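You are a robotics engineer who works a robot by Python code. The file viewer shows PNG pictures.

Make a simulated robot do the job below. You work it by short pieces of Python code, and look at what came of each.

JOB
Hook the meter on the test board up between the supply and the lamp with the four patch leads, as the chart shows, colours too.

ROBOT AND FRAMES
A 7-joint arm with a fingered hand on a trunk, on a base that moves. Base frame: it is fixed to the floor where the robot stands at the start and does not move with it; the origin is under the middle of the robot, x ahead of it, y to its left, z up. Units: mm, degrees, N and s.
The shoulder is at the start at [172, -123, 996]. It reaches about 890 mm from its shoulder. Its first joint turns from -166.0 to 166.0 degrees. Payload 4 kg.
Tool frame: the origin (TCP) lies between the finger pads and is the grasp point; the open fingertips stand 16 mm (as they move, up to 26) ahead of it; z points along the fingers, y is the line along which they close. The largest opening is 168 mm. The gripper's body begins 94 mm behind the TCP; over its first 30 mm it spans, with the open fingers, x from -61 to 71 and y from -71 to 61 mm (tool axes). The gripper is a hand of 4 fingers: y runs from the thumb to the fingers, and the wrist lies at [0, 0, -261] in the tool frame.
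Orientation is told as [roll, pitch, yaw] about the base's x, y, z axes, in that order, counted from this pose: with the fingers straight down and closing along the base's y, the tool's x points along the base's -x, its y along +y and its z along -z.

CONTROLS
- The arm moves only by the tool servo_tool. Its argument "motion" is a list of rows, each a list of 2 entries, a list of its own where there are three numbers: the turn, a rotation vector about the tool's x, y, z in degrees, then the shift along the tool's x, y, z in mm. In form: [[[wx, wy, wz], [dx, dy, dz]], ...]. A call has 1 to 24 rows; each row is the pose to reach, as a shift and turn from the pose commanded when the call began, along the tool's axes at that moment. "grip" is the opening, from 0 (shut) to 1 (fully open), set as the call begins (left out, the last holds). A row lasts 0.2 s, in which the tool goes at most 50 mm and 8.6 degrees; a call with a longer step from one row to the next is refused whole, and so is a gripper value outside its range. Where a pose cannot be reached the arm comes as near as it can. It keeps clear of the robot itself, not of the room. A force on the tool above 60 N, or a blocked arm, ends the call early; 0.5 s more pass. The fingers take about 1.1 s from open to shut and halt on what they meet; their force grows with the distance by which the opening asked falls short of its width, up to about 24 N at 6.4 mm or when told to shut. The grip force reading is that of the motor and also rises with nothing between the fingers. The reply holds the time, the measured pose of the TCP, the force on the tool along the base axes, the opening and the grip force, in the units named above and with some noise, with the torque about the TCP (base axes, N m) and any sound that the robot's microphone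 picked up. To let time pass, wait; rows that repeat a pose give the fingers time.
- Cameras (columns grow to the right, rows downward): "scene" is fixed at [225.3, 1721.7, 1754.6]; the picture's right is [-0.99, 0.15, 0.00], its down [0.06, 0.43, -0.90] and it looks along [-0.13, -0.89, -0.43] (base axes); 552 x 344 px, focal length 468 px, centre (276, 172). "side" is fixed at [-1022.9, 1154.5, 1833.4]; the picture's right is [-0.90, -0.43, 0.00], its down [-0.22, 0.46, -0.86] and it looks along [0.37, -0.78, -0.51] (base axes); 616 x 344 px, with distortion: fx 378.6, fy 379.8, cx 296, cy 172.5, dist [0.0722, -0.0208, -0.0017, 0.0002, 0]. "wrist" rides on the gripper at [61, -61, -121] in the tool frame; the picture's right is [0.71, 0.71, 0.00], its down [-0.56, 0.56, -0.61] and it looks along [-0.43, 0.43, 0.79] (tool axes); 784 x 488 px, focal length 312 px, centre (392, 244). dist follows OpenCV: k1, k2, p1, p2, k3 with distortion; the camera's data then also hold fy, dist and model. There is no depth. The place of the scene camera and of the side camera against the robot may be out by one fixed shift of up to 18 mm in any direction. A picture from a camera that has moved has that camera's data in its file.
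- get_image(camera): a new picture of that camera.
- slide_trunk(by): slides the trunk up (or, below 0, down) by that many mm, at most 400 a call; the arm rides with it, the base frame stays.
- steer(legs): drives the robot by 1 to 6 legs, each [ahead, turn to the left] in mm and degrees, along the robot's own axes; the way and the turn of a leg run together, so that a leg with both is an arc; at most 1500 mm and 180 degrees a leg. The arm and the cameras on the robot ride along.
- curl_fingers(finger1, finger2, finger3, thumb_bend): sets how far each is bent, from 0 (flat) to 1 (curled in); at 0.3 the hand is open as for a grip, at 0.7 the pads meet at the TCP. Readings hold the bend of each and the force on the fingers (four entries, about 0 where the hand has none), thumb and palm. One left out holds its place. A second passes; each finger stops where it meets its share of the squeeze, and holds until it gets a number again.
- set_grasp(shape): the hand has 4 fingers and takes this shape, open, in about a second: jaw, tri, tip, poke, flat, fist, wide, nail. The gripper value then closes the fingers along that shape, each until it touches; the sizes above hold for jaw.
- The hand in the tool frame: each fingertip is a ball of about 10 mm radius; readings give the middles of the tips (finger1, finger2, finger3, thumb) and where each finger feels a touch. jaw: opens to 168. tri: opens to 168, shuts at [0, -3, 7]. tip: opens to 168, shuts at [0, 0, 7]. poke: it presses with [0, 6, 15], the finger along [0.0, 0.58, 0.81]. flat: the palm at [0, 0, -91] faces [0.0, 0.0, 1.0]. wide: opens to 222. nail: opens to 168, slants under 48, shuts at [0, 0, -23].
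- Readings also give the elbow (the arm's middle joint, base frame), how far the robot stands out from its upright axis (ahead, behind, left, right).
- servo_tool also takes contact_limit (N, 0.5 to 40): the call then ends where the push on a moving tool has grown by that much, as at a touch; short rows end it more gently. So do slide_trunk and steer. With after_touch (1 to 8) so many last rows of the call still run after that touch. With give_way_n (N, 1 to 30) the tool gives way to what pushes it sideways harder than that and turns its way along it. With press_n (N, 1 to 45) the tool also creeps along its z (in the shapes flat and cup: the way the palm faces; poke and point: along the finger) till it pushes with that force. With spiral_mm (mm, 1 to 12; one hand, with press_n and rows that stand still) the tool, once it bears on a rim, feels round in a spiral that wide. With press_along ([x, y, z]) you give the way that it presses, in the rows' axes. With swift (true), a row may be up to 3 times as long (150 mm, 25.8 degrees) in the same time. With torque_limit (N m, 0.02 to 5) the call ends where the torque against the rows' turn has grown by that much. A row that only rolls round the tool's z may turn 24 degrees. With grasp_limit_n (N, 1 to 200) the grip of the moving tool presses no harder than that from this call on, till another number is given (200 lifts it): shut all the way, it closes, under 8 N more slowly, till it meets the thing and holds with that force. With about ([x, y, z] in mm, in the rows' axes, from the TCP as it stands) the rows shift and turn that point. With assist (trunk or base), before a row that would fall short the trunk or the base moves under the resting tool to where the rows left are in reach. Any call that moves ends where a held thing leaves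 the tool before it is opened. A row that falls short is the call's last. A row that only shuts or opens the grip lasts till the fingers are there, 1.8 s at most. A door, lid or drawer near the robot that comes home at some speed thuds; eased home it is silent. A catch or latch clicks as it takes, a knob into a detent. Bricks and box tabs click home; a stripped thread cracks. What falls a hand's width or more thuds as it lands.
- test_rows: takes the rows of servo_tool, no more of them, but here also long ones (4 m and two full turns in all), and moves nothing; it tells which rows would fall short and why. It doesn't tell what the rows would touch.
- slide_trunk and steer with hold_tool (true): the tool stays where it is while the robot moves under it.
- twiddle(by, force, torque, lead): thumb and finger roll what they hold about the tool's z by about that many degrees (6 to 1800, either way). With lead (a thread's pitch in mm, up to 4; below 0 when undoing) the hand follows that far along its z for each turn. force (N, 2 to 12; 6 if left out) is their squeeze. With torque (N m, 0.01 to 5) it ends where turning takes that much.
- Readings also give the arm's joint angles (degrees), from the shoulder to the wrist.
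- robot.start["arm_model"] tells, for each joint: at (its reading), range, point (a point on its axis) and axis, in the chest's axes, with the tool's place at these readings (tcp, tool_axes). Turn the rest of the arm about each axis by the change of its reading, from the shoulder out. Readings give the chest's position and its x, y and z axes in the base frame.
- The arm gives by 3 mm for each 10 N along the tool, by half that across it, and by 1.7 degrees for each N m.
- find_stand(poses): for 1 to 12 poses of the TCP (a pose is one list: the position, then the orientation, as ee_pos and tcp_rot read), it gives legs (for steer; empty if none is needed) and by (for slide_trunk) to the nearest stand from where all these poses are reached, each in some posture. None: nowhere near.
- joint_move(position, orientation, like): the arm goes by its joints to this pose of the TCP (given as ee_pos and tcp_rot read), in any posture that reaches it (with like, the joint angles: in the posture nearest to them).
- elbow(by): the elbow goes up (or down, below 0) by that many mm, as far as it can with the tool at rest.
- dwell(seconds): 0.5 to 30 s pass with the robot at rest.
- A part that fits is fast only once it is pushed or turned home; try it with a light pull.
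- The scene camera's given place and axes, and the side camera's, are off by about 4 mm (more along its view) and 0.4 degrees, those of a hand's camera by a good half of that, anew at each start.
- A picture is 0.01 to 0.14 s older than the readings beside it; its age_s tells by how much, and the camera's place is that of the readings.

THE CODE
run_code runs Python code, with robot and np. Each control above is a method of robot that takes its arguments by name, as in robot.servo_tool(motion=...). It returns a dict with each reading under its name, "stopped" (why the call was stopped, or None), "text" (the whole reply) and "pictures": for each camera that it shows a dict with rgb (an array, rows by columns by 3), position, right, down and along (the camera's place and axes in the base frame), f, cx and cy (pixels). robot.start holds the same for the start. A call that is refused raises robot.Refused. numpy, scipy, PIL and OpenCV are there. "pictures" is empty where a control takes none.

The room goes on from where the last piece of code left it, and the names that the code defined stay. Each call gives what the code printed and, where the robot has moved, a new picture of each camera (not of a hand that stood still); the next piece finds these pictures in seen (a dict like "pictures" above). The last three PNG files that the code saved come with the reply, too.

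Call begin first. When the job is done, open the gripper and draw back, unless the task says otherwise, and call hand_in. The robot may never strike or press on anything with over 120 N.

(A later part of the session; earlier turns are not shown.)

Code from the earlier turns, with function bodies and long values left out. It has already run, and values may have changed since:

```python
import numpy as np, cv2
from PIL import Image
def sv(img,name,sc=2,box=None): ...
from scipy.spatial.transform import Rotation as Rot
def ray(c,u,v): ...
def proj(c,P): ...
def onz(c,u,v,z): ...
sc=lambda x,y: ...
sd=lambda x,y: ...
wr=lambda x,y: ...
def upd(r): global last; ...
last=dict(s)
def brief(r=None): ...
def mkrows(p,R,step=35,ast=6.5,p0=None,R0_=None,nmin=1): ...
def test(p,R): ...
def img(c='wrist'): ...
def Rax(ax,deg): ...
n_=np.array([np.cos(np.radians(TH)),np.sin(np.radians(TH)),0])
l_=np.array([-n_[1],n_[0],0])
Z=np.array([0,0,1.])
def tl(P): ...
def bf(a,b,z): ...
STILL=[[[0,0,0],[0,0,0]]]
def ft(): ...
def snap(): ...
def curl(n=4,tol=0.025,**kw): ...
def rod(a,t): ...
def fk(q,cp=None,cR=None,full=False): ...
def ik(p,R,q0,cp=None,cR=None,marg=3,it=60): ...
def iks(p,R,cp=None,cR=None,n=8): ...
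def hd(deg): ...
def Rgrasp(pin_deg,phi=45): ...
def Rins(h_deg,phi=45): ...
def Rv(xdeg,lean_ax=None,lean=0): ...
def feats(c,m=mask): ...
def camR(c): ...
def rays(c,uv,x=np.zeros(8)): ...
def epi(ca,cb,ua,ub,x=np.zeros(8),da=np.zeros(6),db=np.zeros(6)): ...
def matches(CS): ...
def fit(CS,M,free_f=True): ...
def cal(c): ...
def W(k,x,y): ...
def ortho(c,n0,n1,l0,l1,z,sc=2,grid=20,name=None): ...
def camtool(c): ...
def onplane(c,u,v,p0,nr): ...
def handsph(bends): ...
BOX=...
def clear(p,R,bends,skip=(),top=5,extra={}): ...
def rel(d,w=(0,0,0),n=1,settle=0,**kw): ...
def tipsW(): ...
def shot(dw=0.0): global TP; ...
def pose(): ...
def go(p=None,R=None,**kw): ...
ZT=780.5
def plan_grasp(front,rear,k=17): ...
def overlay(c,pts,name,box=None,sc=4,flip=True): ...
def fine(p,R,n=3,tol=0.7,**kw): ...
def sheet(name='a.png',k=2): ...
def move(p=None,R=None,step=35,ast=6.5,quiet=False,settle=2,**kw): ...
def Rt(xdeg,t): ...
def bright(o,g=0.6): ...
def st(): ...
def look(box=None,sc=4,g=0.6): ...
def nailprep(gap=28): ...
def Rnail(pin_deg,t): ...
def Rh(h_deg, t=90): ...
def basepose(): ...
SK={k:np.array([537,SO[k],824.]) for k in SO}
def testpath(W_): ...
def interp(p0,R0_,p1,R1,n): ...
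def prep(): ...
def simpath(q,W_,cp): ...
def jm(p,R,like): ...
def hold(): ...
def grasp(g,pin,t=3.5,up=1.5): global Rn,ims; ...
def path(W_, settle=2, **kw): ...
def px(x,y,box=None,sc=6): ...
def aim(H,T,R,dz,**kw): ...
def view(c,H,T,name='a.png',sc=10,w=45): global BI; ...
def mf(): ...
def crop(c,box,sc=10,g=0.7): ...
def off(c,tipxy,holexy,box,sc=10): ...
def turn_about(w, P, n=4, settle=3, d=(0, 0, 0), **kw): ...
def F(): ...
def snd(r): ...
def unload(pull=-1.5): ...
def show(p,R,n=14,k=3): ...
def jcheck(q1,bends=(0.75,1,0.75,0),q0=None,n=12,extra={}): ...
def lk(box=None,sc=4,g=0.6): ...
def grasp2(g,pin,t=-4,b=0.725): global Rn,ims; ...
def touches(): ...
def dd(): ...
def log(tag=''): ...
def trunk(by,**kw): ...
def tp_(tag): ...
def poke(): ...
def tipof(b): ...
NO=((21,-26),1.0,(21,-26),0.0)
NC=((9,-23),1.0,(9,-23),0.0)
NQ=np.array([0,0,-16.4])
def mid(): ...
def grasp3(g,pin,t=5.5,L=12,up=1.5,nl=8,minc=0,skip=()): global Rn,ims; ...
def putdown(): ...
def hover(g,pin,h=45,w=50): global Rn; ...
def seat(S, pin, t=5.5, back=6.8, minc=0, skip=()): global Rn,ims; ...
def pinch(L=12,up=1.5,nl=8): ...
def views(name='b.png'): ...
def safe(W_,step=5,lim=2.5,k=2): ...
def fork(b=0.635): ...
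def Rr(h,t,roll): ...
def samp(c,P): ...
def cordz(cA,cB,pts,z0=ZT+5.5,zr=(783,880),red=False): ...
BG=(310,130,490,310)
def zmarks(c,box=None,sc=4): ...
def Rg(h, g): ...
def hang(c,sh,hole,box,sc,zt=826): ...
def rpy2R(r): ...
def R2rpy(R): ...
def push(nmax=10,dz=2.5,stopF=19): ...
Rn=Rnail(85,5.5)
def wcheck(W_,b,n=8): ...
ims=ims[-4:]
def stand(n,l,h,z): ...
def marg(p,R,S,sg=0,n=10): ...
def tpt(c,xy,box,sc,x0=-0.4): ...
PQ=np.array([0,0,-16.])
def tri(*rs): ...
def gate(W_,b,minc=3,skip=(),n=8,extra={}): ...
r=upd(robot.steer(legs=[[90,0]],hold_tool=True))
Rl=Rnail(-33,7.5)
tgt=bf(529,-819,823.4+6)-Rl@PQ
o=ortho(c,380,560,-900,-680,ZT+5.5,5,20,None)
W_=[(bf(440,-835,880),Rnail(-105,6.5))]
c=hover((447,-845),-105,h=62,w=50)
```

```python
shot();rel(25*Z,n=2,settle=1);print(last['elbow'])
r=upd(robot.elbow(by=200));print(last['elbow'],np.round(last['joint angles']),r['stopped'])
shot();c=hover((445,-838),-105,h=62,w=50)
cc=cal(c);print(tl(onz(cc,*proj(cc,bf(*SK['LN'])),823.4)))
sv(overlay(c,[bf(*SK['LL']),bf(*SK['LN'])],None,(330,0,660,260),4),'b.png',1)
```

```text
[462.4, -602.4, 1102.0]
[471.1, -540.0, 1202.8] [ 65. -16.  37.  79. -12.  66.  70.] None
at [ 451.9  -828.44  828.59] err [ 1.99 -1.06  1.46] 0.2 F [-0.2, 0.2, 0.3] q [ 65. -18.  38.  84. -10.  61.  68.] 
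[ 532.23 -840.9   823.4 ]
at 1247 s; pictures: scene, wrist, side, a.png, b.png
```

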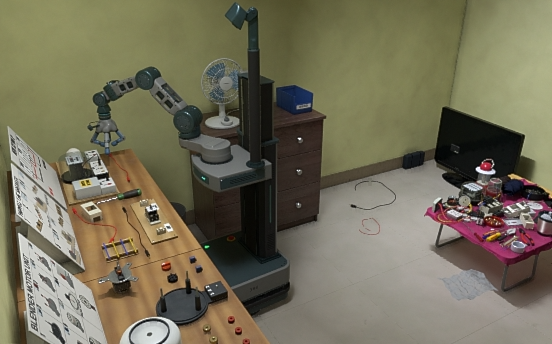

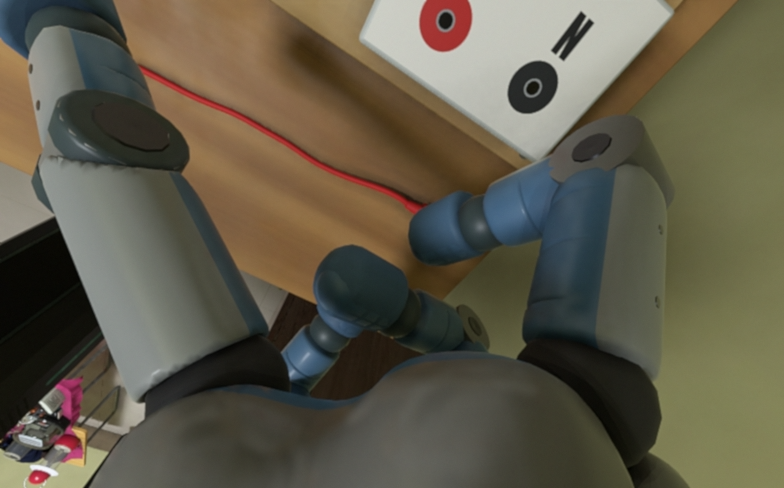

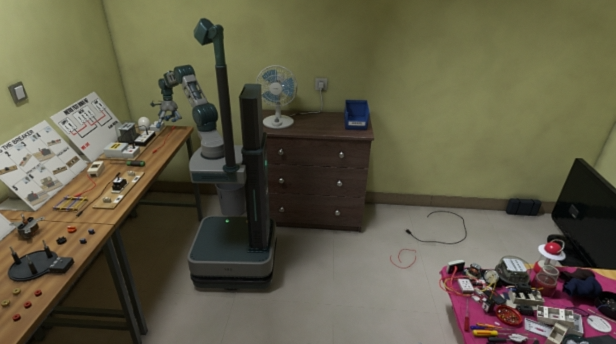

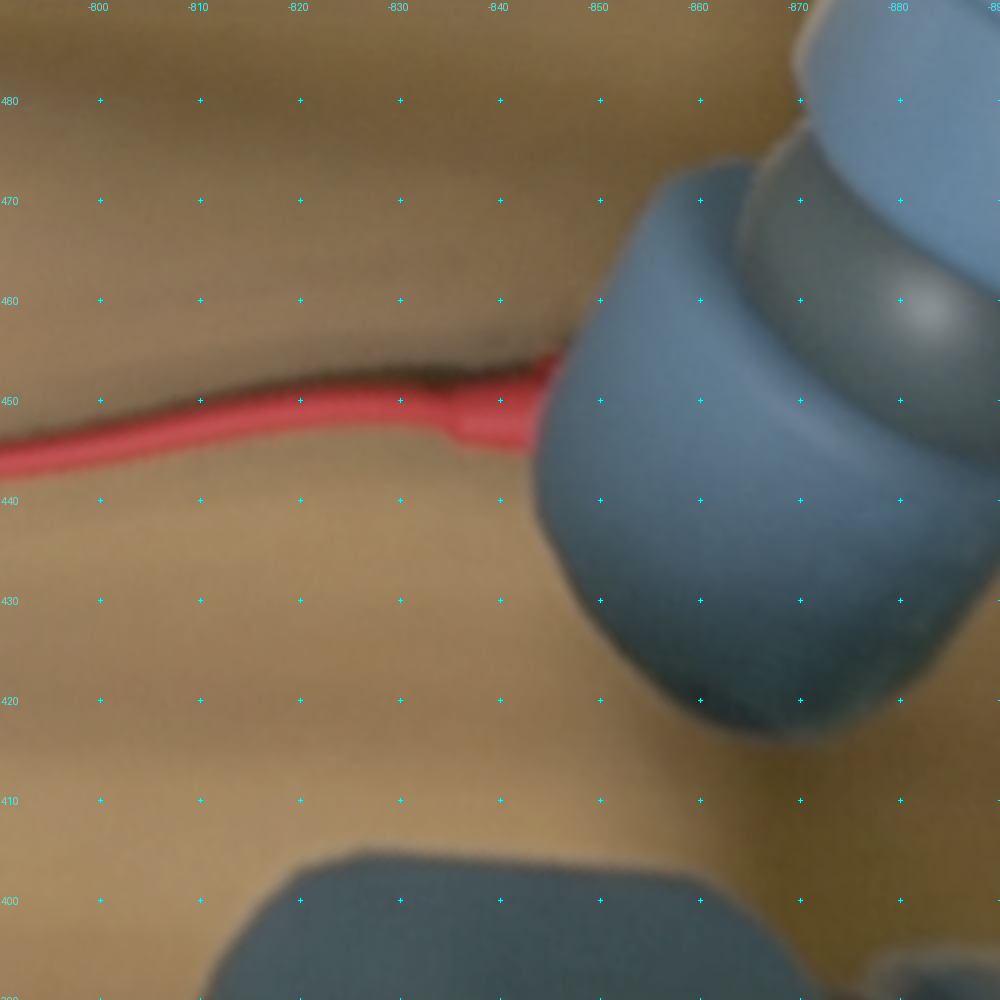

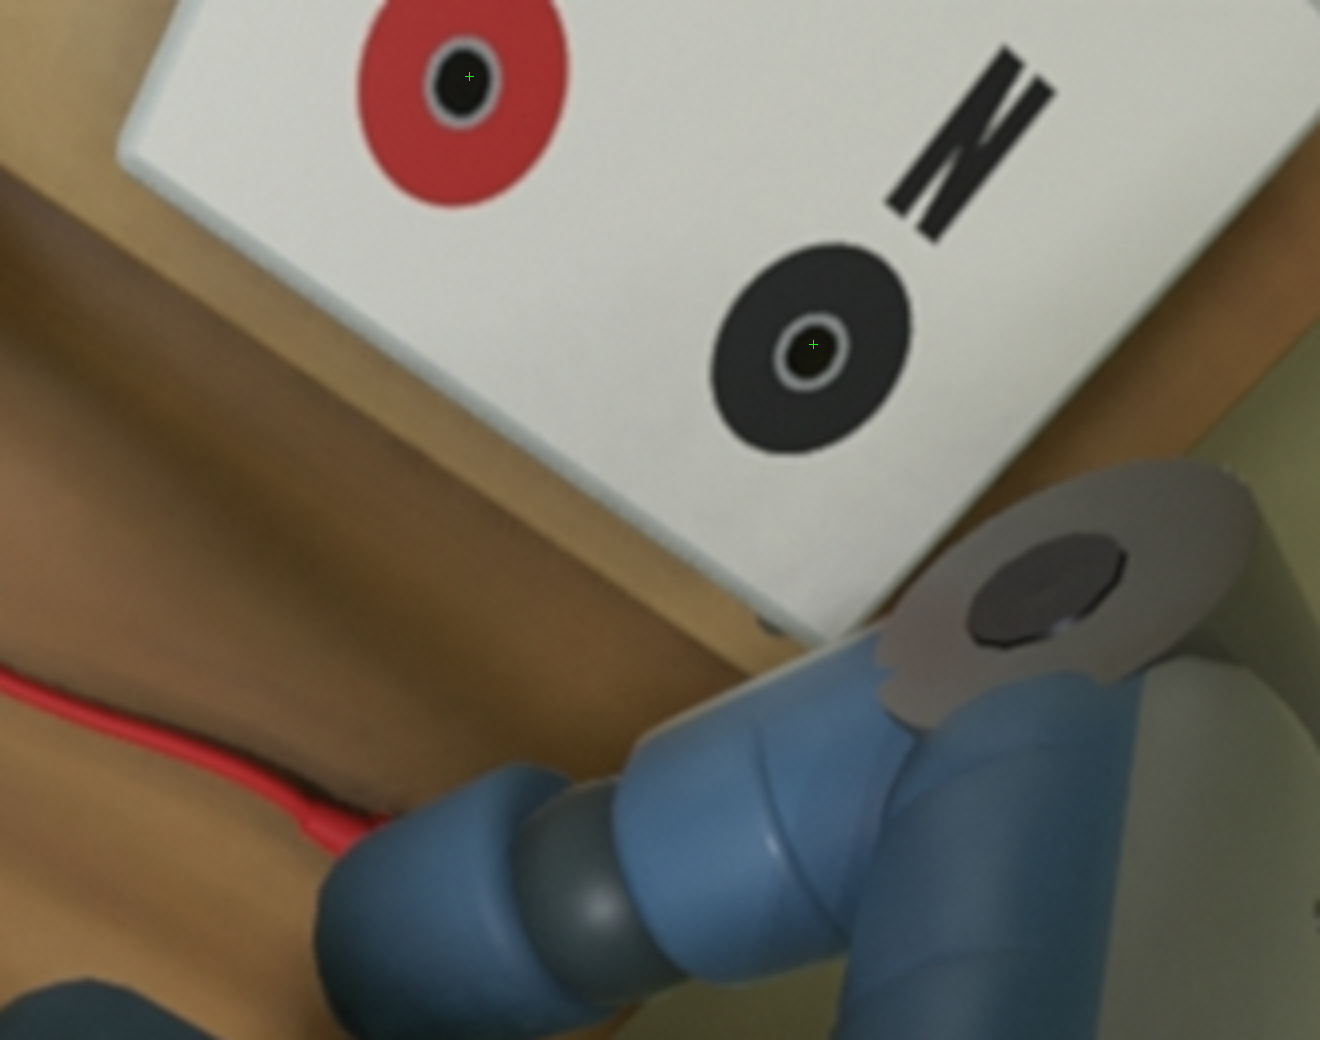

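```python
def down(g,pin,t=6.5,minc=0,skip=(),z0=ZT):
    global Rn,ims
    Rn=Rnail(pin,t)
    cl=clear(bf(g[0],g[1],z0)-Rn@NQ,Rn,NO,skip=('table',)+tuple(skip),top=3);print(cl);assert cl[0][0]>=minc
    go(bf(g[0],g[1],z0+45)-Rn@NQ,Rn,quiet=True)
    fine(bf(g[0],g[1],z0+18)-Rn@NQ,Rn,tol=0.9,n=4)
    ims=[];r=trunk(-24,contact_limit=2);log('down');c=lk();print('mid',mid())
    assert r['stopped'] and mid()[2]<z0+11.8
def close(L=12,up=1.5,nl=5):
    trunk(up);upd(robot.servo_tool(motion=STILL,grasp_limit_n=L))
    upd(robot.curl_fingers(finger1=1.0,finger3=1.0));upd(robot.dwell(seconds=1.6));log('closed')
    for i in range(nl):trunk(1.4)
    log('up')
def carry(W_,step=30,ast=7.5,**kw):
    p,R=pose();pc,Rc=p,R;L=[]
    for p1,R1 in W_:
        n=int(max(1,np.ceil(np.linalg.norm(p1-p)/step),np.ceil(np.degrees(Rot.from_matrix(R1@R.T).magnitude())/ast)))
        L+=interp(p,R,p1,R1,n);p,R=p1,R1
    rows=[[list(map(float,Rot.from_matrix(Rc.T@R).as_rotvec(degrees=True))),list(map(float,Rc.T@(p-pc)))] for p,R in L]
    r=upd(robot.servo_tool(motion=rows+[rows[-1]],**kw));log('carried');return r
def release(L=5):
    upd(robot.servo_tool(motion=STILL,grasp_limit_n=L))
    upd(robot.curl_fingers(finger1=0.5,finger3=0.5));log('open')
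down((448.3,-860.5),-107,minc=3)
Rl=Rnail(-35,7.5);tgt=bf(529,-819,823.4+6)-Rl@PQ
pa,Ra=pose()
W_=[(pa+68*Z,Ra),(tgt+26*Z-15*n_,Rnail(-45,7.5)),(tgt+10*Z,Rl)]
gate(W_,NC,skip=('table',))
close()
if hold()>0.8:
    r=carry(W_)
    if hold()>0.8 and not r['stopped']:
        r=trunk(-16,contact_limit=1.5);log('set');print(mid())
c=lk();sheet();sv(c['rgb'],'b.png',2)
```

```text
[(4.8, 'board', 'f1dist0.6'), (5.3, 'lampT', 'f1dist0.8'), (29.6, 'metT', 'f4tip')]
at [ 449.07 -860.5   783.25] err [ 0.23 -1.78  1.04] F [-0.2, -0.1, 0.5] q [ 64. -14.  47.  76. -11.  59.  68.] 
down z 764.6 tips [21.2, -1.0, -27.6] [-20.9, 0.0, -27.1] d [None, None] ff 0.1 0.2 0.0 Fz -0.2 the force on the tool changed by as much as was asked; the commanded pose is now the measured one
  tips [[21.2, -1.0, -27.6], [-0.7, -22.6, -51.4], [-20.9, 0.0, -27.1], [-0.6, -126.4, -15.1]] ff [0.1, 0.0, 0.2, 0.1, 0.0] gf 0.0 F [0.8, -0.2, -0.2] None 
  touch 
mid [ 449.7 -860.6  790.9]
(3.9, 'lampT', 'f1prox') (18.0, 'lamp', 'f1dist1.0') (10.9, 'lamp', 'f2prox') every row is in reach
closed z 767.8 tips [12.9, -0.2, -21.1] [-13.1, -0.1, -20.7] d [3.3, 4.6] ff 6.7 7.1 0.0 Fz 6.3 
up z 772.6 tips [13.0, -0.8, -19.7] [-12.6, 0.2, -20.5] d [3.8, 4.0] ff 1.2 1.2 0.1 Fz 1.1 
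carried z 801.4 tips [11.2, -0.3, -21.1] [-12.0, -0.3, -20.4] d [None, None] ff 0.0 0.1 0.0 Fz -0.6 stopped in row 3: the held thing left the tool; the commanded pose is now the measured one
  tips [[11.2, -0.3, -21.1], [-0.7, -22.6, -51.4], [-12.0, -0.3, -20.4], [-0.6, -126.4, -15.1]] ff [0.0, 0.0, 0.1, 0.1, 0.0] gf 0.0 F [-0.6, 0.3, -0.6] None 
  touch
at 1260 s; pictures: scene, wrist, side, a.png, b.png
```

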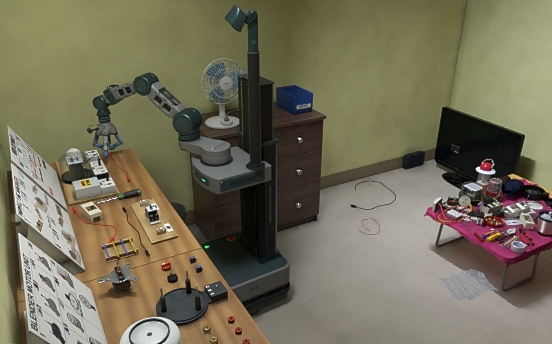

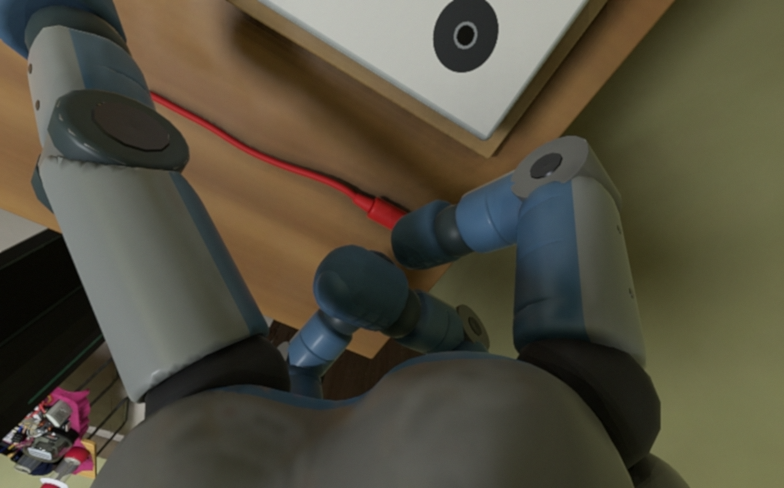

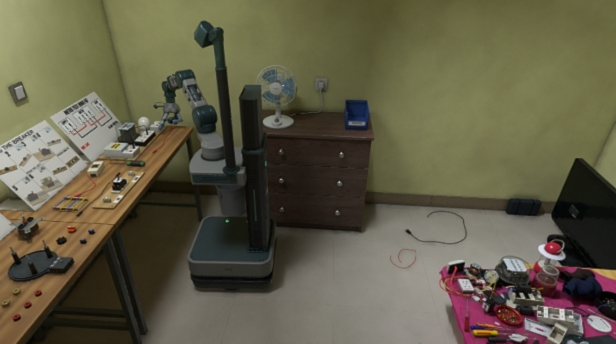

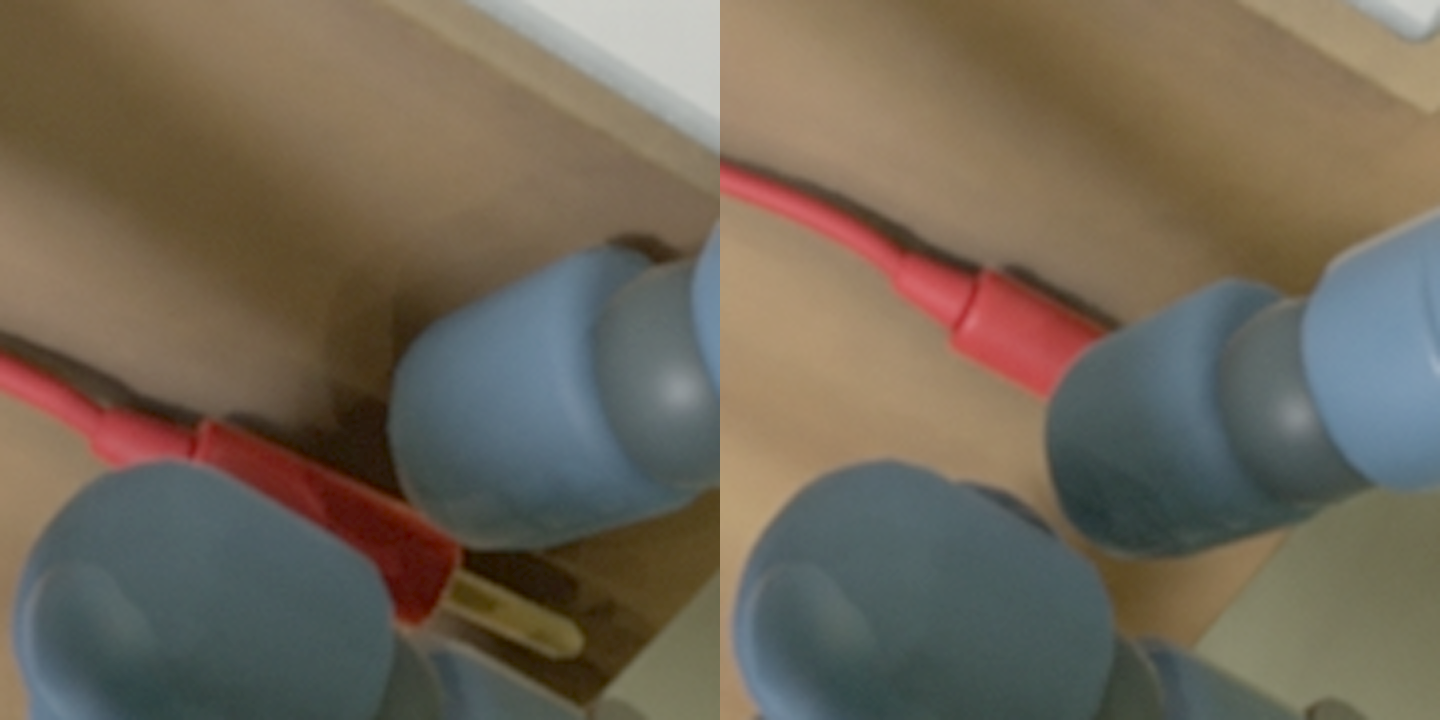

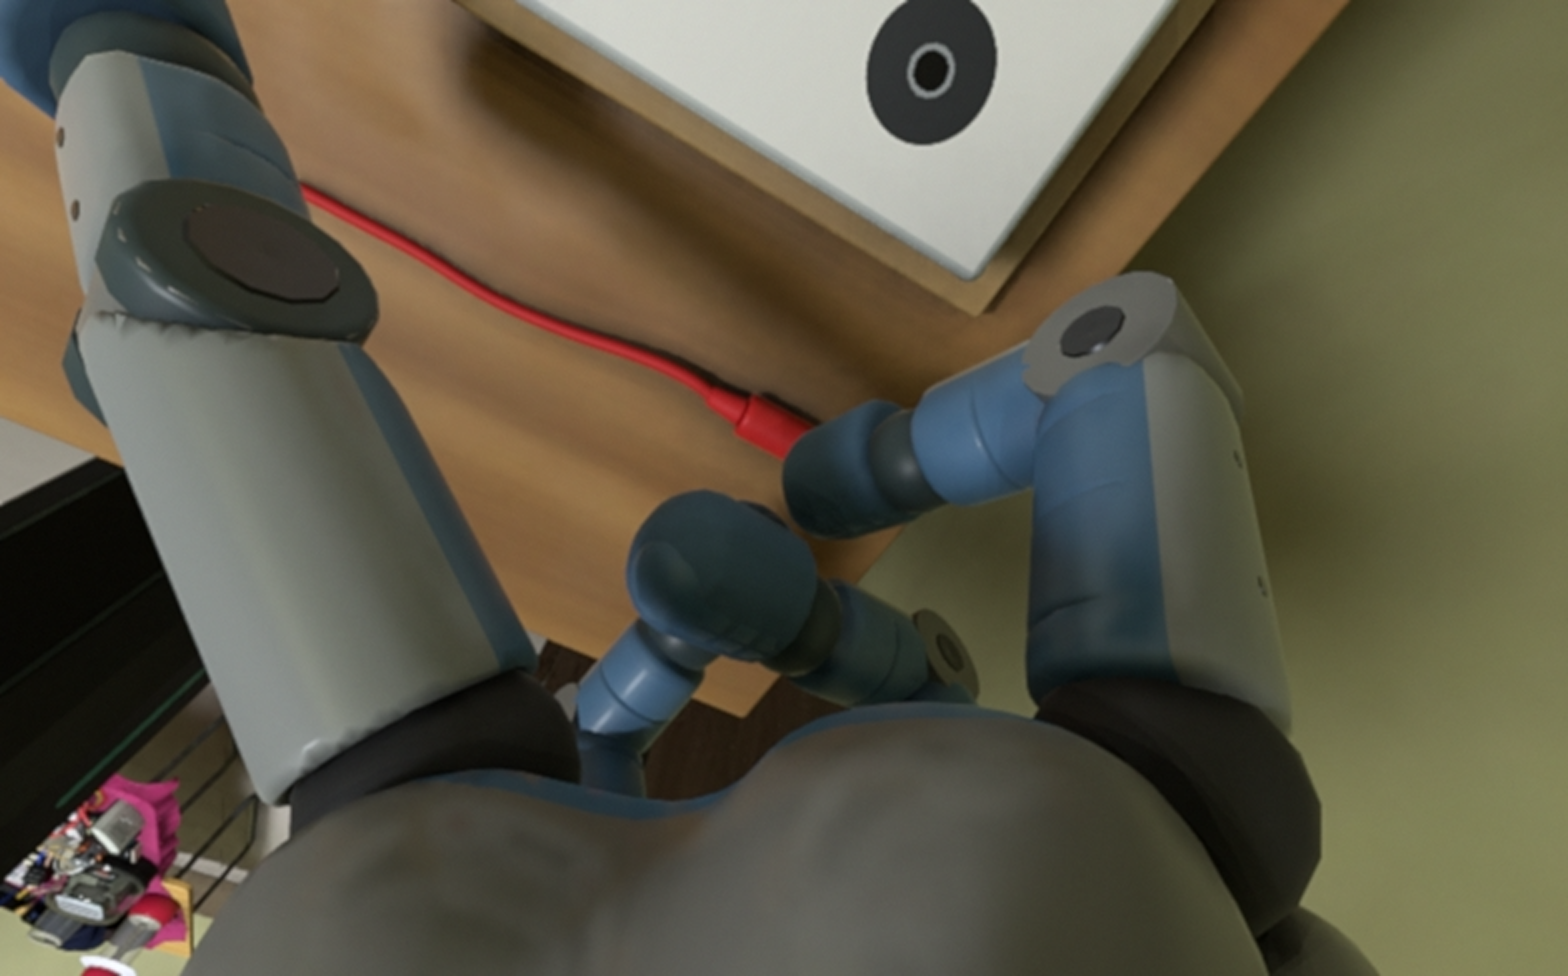

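```python
upd(robot.servo_tool(motion=STILL,grasp_limit_n=200));shot()
W_=[(bf(440,-830,900),Rn)];gate(W_,NC);path(W_,step=15)
upd(robot.curl_fingers(finger1=0.5,finger3=0.5));upd(robot.curl_fingers(finger2=0.55));upd(robot.dwell(seconds=1))
upd(robot.set_grasp(shape='nail'));upd(robot.dwell(seconds=1));ft()
for g in(0.3,0.2,0.15,0.125,0.07,0.0):
    upd(robot.servo_tool(motion=STILL*3,grip=g));upd(robot.dwell(seconds=0.5));print(g,end=' ');ft()
upd(robot.servo_tool(motion=STILL*3,grip=0.125));c=shot()
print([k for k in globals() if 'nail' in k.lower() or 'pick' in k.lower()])
```

```text
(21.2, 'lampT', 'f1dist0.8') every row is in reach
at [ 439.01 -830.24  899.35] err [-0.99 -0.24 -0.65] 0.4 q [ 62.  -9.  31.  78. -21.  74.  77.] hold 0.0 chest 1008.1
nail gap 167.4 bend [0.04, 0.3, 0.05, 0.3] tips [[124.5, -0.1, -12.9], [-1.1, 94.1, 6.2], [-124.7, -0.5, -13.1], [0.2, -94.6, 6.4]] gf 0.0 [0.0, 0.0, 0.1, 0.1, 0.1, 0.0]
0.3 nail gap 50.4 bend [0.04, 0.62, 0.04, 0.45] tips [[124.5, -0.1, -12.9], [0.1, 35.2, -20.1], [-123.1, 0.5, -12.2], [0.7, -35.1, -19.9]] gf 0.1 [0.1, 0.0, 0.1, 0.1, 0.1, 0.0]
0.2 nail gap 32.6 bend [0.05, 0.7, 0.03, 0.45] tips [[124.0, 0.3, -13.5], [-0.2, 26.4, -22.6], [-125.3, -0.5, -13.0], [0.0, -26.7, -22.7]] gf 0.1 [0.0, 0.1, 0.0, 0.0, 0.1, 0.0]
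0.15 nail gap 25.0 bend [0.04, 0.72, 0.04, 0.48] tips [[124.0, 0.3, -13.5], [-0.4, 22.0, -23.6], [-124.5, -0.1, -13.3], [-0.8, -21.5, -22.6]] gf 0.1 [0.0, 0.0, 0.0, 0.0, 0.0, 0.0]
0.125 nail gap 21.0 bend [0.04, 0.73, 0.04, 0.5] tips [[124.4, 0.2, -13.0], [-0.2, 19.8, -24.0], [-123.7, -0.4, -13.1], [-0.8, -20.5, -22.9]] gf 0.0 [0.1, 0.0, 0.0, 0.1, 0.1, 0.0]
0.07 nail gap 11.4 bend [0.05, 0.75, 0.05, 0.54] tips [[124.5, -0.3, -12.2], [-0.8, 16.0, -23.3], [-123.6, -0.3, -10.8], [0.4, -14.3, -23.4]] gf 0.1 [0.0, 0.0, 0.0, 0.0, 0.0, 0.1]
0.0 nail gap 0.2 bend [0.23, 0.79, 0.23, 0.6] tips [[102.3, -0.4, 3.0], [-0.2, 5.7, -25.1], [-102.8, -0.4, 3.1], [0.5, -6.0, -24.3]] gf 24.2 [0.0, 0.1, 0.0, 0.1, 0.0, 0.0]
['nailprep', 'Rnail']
at 1282 s; pictures: scene, wrist, side
```

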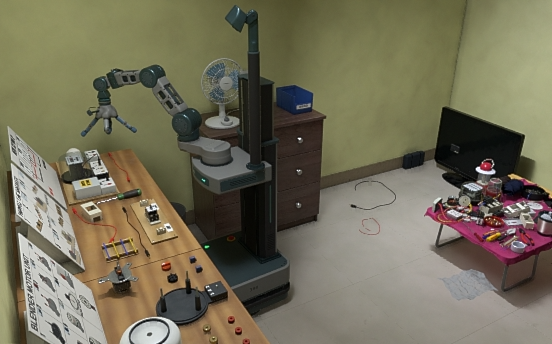

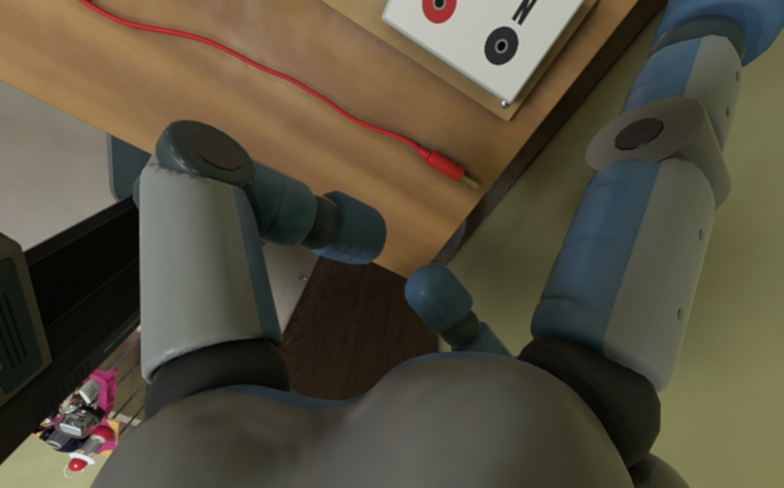

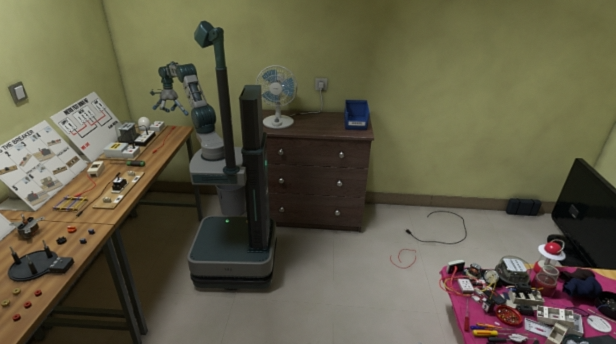

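```python
o=ortho(c,400,520,-910,-770,ZT+5.5,8,10,None); Image.fromarray(bright(o,0.8)).save('a.png')
```

```text
at 1282 s; pictures: a.png
```

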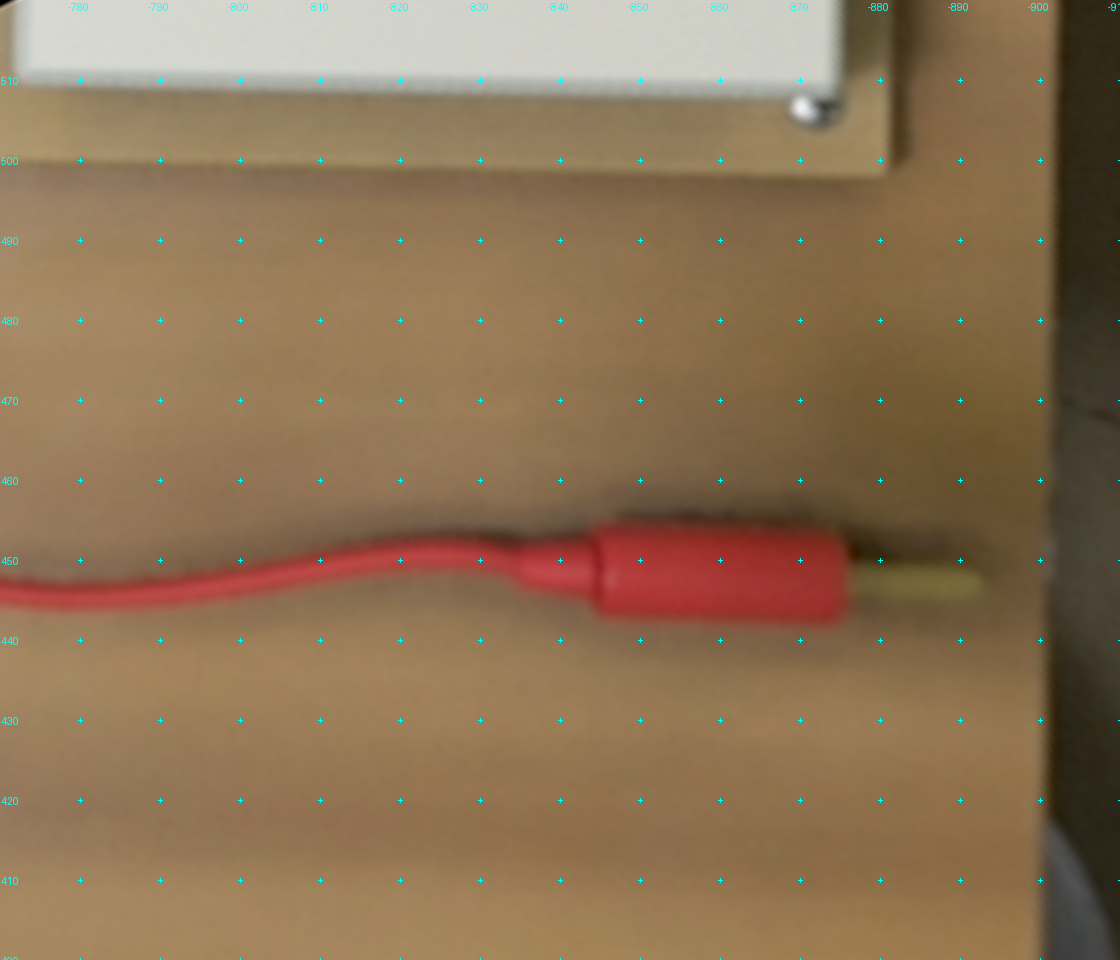

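```python
BOX['table']=(330,950,-900,1500,740,780.0)
TN=(0.04,(21,-23.5),0.04,(21,-23.5));TQ=np.array([0,0,-13.5])
upd(robot.servo_tool(motion=STILL*3,grip=25/168,grasp_limit_n=200))
Rq=Rt(88-20,-9);g=bf(448,-859,ZT+2.5)
print(clear(g-Rq@TQ,Rq,TN,top=6))
shot();W_=[(bf(430,-840,900),Rnail(-60,5)),(bf(440,-850,860),Rq),(g+25*Z-Rq@TQ,Rq)];gate(W_,TN)
c=path(W_,step=15);sv(c['rgb'],'a.png',2)
```

```text
[(2.9, 'table', 'f2tip'), (2.9, 'table', 'f4tip'), (6.2, 'board', 'f1tip'), (7.3, 'table', 'f4dist0.2'), (10.7, 'lampT', 'f2dist0.8'), (25.6, 'metT', 'f1tip')]
(37.9, 'lamp', 'f1tip') (59.3, 'lamp', 'f1tip') (13.2, 'lampT', 'f2dist0.6') every row is in reach
at [ 449.17 -858.56  794.59] err [ 0.38 -1.51 -0.08] 0.3 q [ 78. -28.  50.  68. -19.  65.  -8.] hold 0.0 chest 1008.5
at 1288 s; pictures: scene, wrist, side, a.png
```

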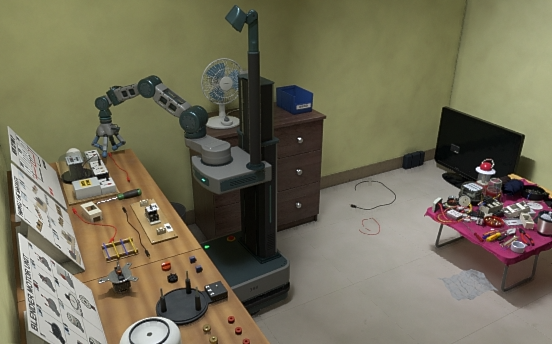

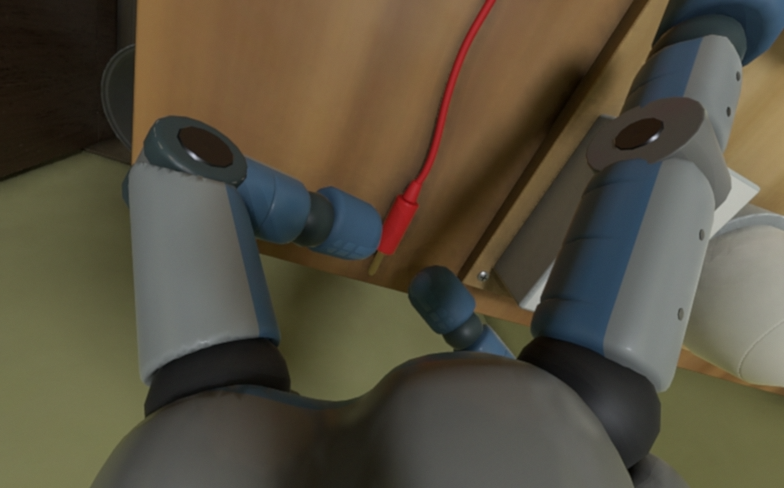

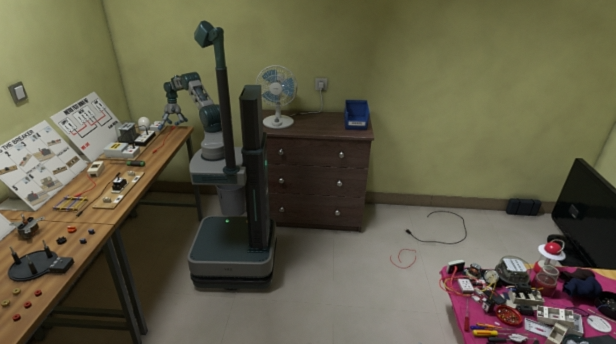

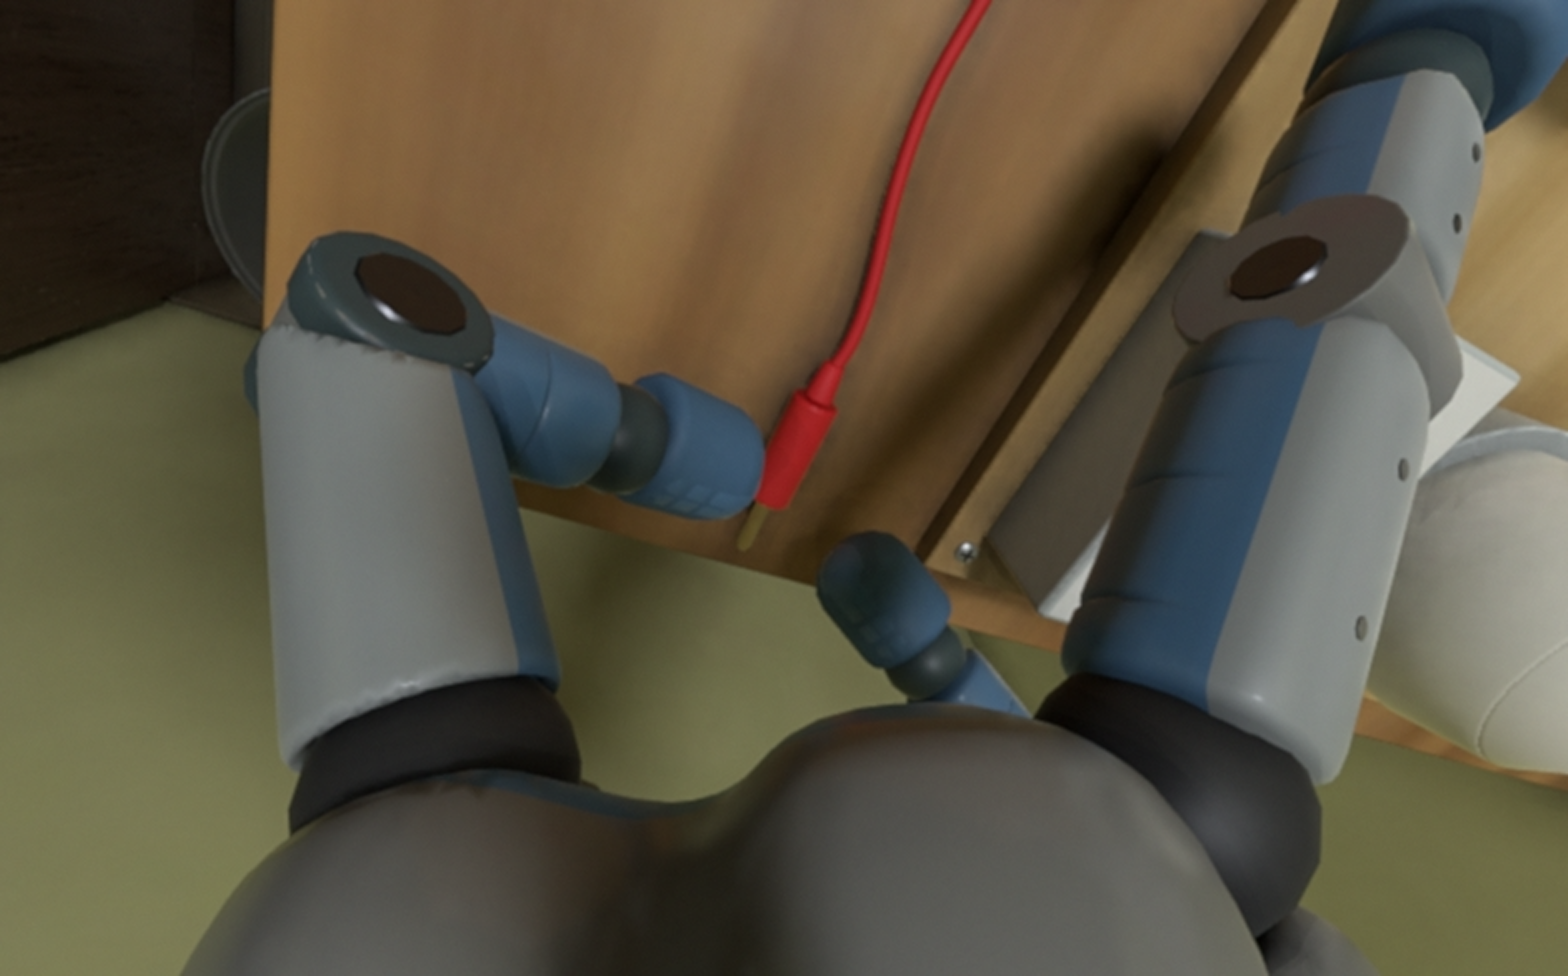

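```python
ims=[];BG0=BG;BG=(310,130,490,310)
r=trunk(-31,contact_limit=2);st();print(r['stopped'],tipsW().round(1));c=lk()
trunk(1.5);c=shot();P=c['tp']+c['tR']@TQ;print(tl(P))
Rq2=Rt(88,-9);P2=P-42*n_+3*l_
W_=[(P-24*n_-Rq@TQ,Rq),(P2-Rq2@TQ,Rq2)];gate(W_,TN,skip=('table',))
c=path(W_,step=3);c=lk();st();sheet();sv(c['rgb'],'b.png',2)
```

```text
tips [[123.8, -0.2, -11.9], [-0.1, 21.7, -23.7], [-123.8, -0.5, -11.6], [0.4, -22.3, -23.8]] ff [0.1, 0.9, 0.1, 0.0, 0.2] gf 0.1 F [-0.3, 0.2, 1.7] None 
  touch [-, [-6.2, 17.3, -13.1], -, -]
the force on the tool changed by as much as was asked; the commanded pose is now the measured one [[ 492.9 -744.4  797.3]
 [ 467.3 -868.   790.3]
 [ 402.1 -971.7  759.5]
 [ 426.6 -851.2  790.3]]
  tips [[123.8, -0.2, -11.9], [-0.1, 21.7, -23.7], [-123.8, -0.5, -11.6], [0.4, -22.3, -23.8]] ff [0.1, 0.9, 0.1, 0.0, 0.2] gf 0.1 F [-0.3, 0.2, 1.7] None 
  touch [-, [-6.2, 17.3, -13.1], -, -]
[ 448.44 -859.91  782.5 ]
(7.6, 'board', 'f1tip') (13.3, 'lampT', 'f2dist1.0') every row is in reach
at [ 406.69 -856.23  769.04] err [ 0.18 -1.43 -0.13] 0.5 q [ 85. -36.  47.  73. -16.  66. -30.] hold 0.0 chest 982.9
  tips [[123.8, -0.2, -11.9], [0.1, 21.4, -22.7], [-123.8, -0.5, -11.6], [0.4, -22.3, -23.8]] ff [0.0, 0.1, 0.0, 0.1, 0.0] gf 0.1 F [0.5, -0.6, 0.2] [-0.01, 0.19, -0.3] 
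  touch 
  tips [[123.8, -0.2, -11.9], [0.1, 21.4, -22.7], [-123.8, -0.5, -11.6], [0.4, -22.3, -23.8]] ff [0.0, 0.1, 0.0, 0.1, 0.0] gf 0.1 F [0.5, -0.6, 0.2] [-0.01, 0.19, -0.3] 
  touch
at 1295 s; pictures: scene, wrist, side, a.png, b.png
```

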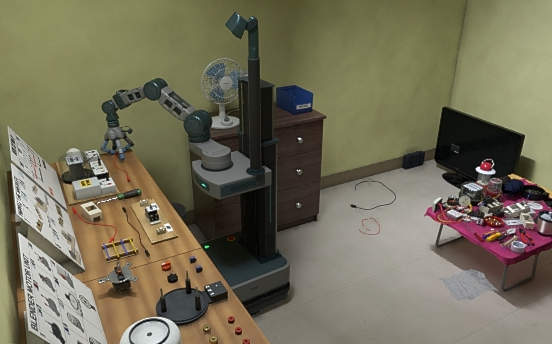

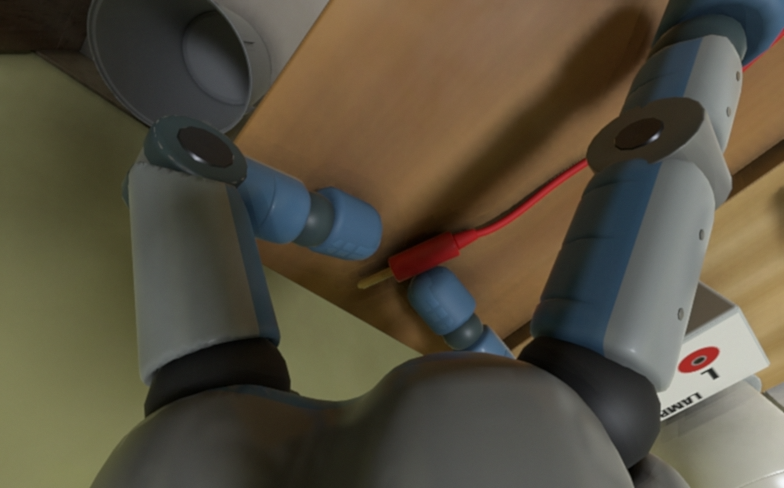

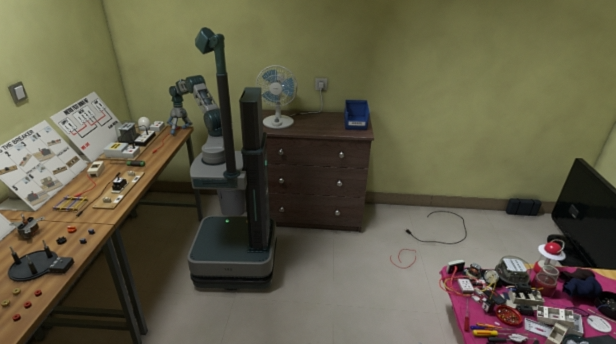

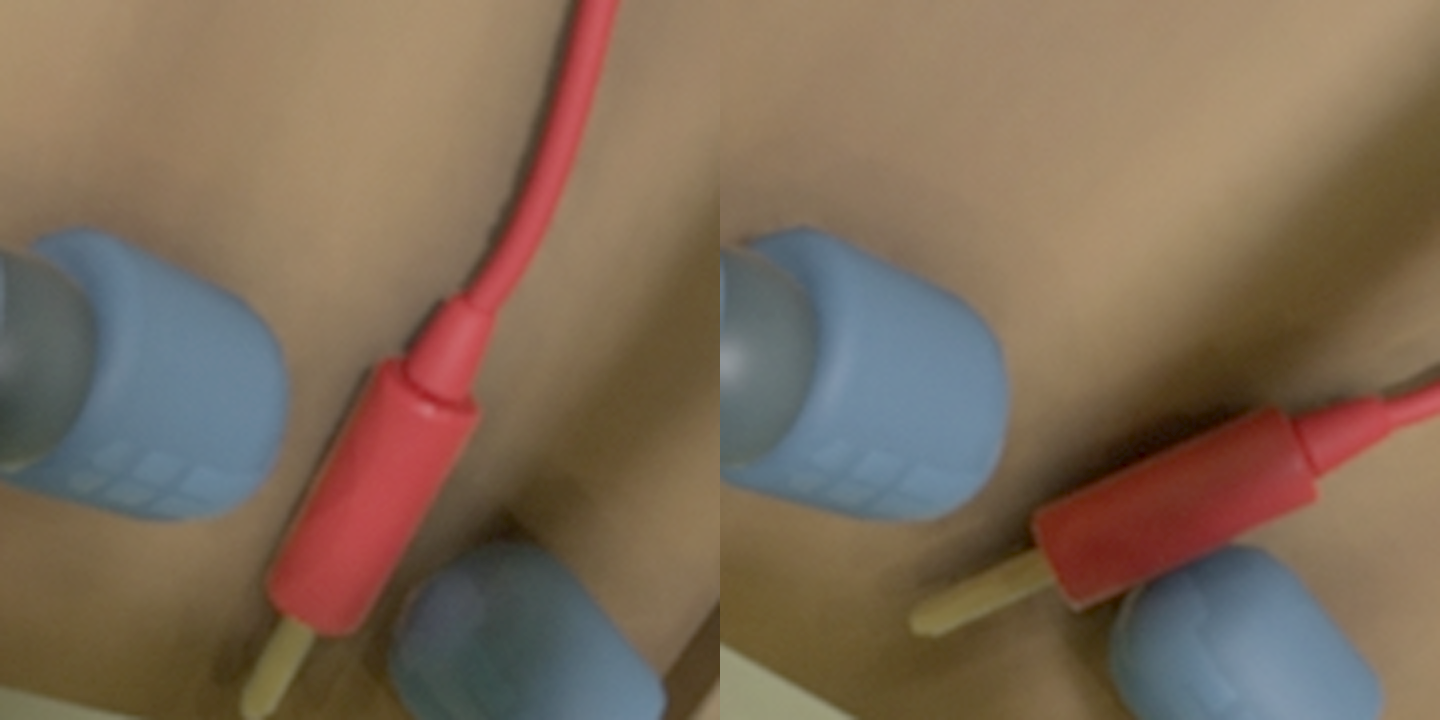

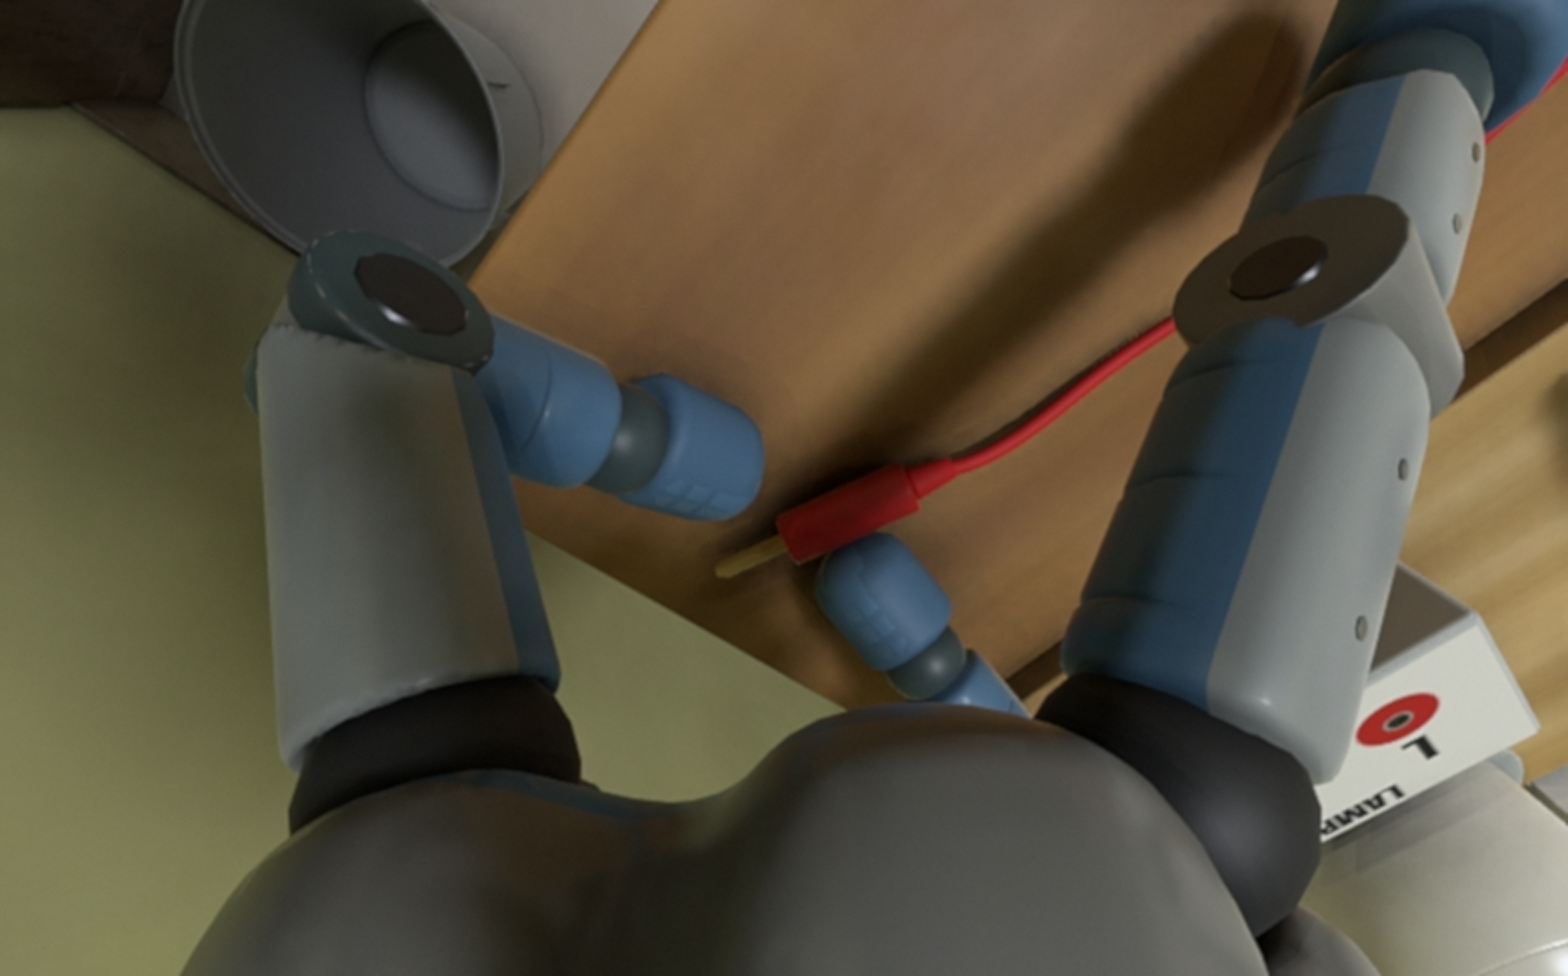

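```python
def plugpose(c,sh,tip,box=None,sc=4,z=ZT+5.5):
    cc=cal(c);box=box or BG
    a=tl(onz(cc,*px(*sh,box,sc),z));b=tl(onz(cc,*px(*tip,box,sc),z));h=np.degrees(np.arctan2(b[1]-a[1],b[0]-a[0]))
    print('shoulder',a.round(1),'heading %.1f len %.1f'%(h,np.linalg.norm(b-a)));return bf(*a),h
S_,h_=plugpose(c,(577,440),(192,624))
G=S_+13*hd(h_);G[2]=ZT+2.5
Rq=Rt(h_+180,-11)
print(clear(G-Rq@TQ,Rq,TN,top=5))
W_=[(G-Rq@TQ,Rq)];gate(W_,TN,skip=('table',));path(W_,step=3);c=fine(G-Rq@TQ,Rq,n=2)
ims=[];c=lk();print(tipsW().round(1));sheet()
```

```text
shoulder [ 421.7 -837.8  786. ] heading -111.1 len 48.9
[(2.8, 'table', 'f2tip'), (2.8, 'table', 'f4tip'), (7.2, 'table', 'f4dist0.2'), (18.5, 'lampT', 'f2dist1.0'), (22.9, 'board', 'f2dist1.0')]
(15.0, 'lampT', 'f2dist1.0') every row is in reach
at [ 417.63 -846.67  770.22] err [-0.3   0.81  0.47] 0.4 q [ 82. -30.  45.  76. -21.  62. -10.] hold 0.0 chest 982.9
at [ 417.33 -845.78  771.66] err [-0.6   1.7   1.92] F [0.2, 0.4, 0.3] q [ 82. -30.  45.  76. -21.  62.  -9.] 
  tips [[123.8, -0.2, -11.9], [0.1, 21.4, -22.7], [-123.8, -0.5, -11.6], [0.4, -22.3, -23.8]] ff [0.0, 0.0, 0.0, 0.1, 0.1] gf 0.0 F [0.2, 0.4, 0.3] [-0.24, -0.05, 0.27] 
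  touch 
[[ 460.6 -734.6  806.9]
 [ 435.8 -857.5  793.9]
 [ 371.9 -960.9  759.5]
 [ 395.1 -841.6  795.2]]
at 1298 s; pictures: scene, wrist, side, a.png
```

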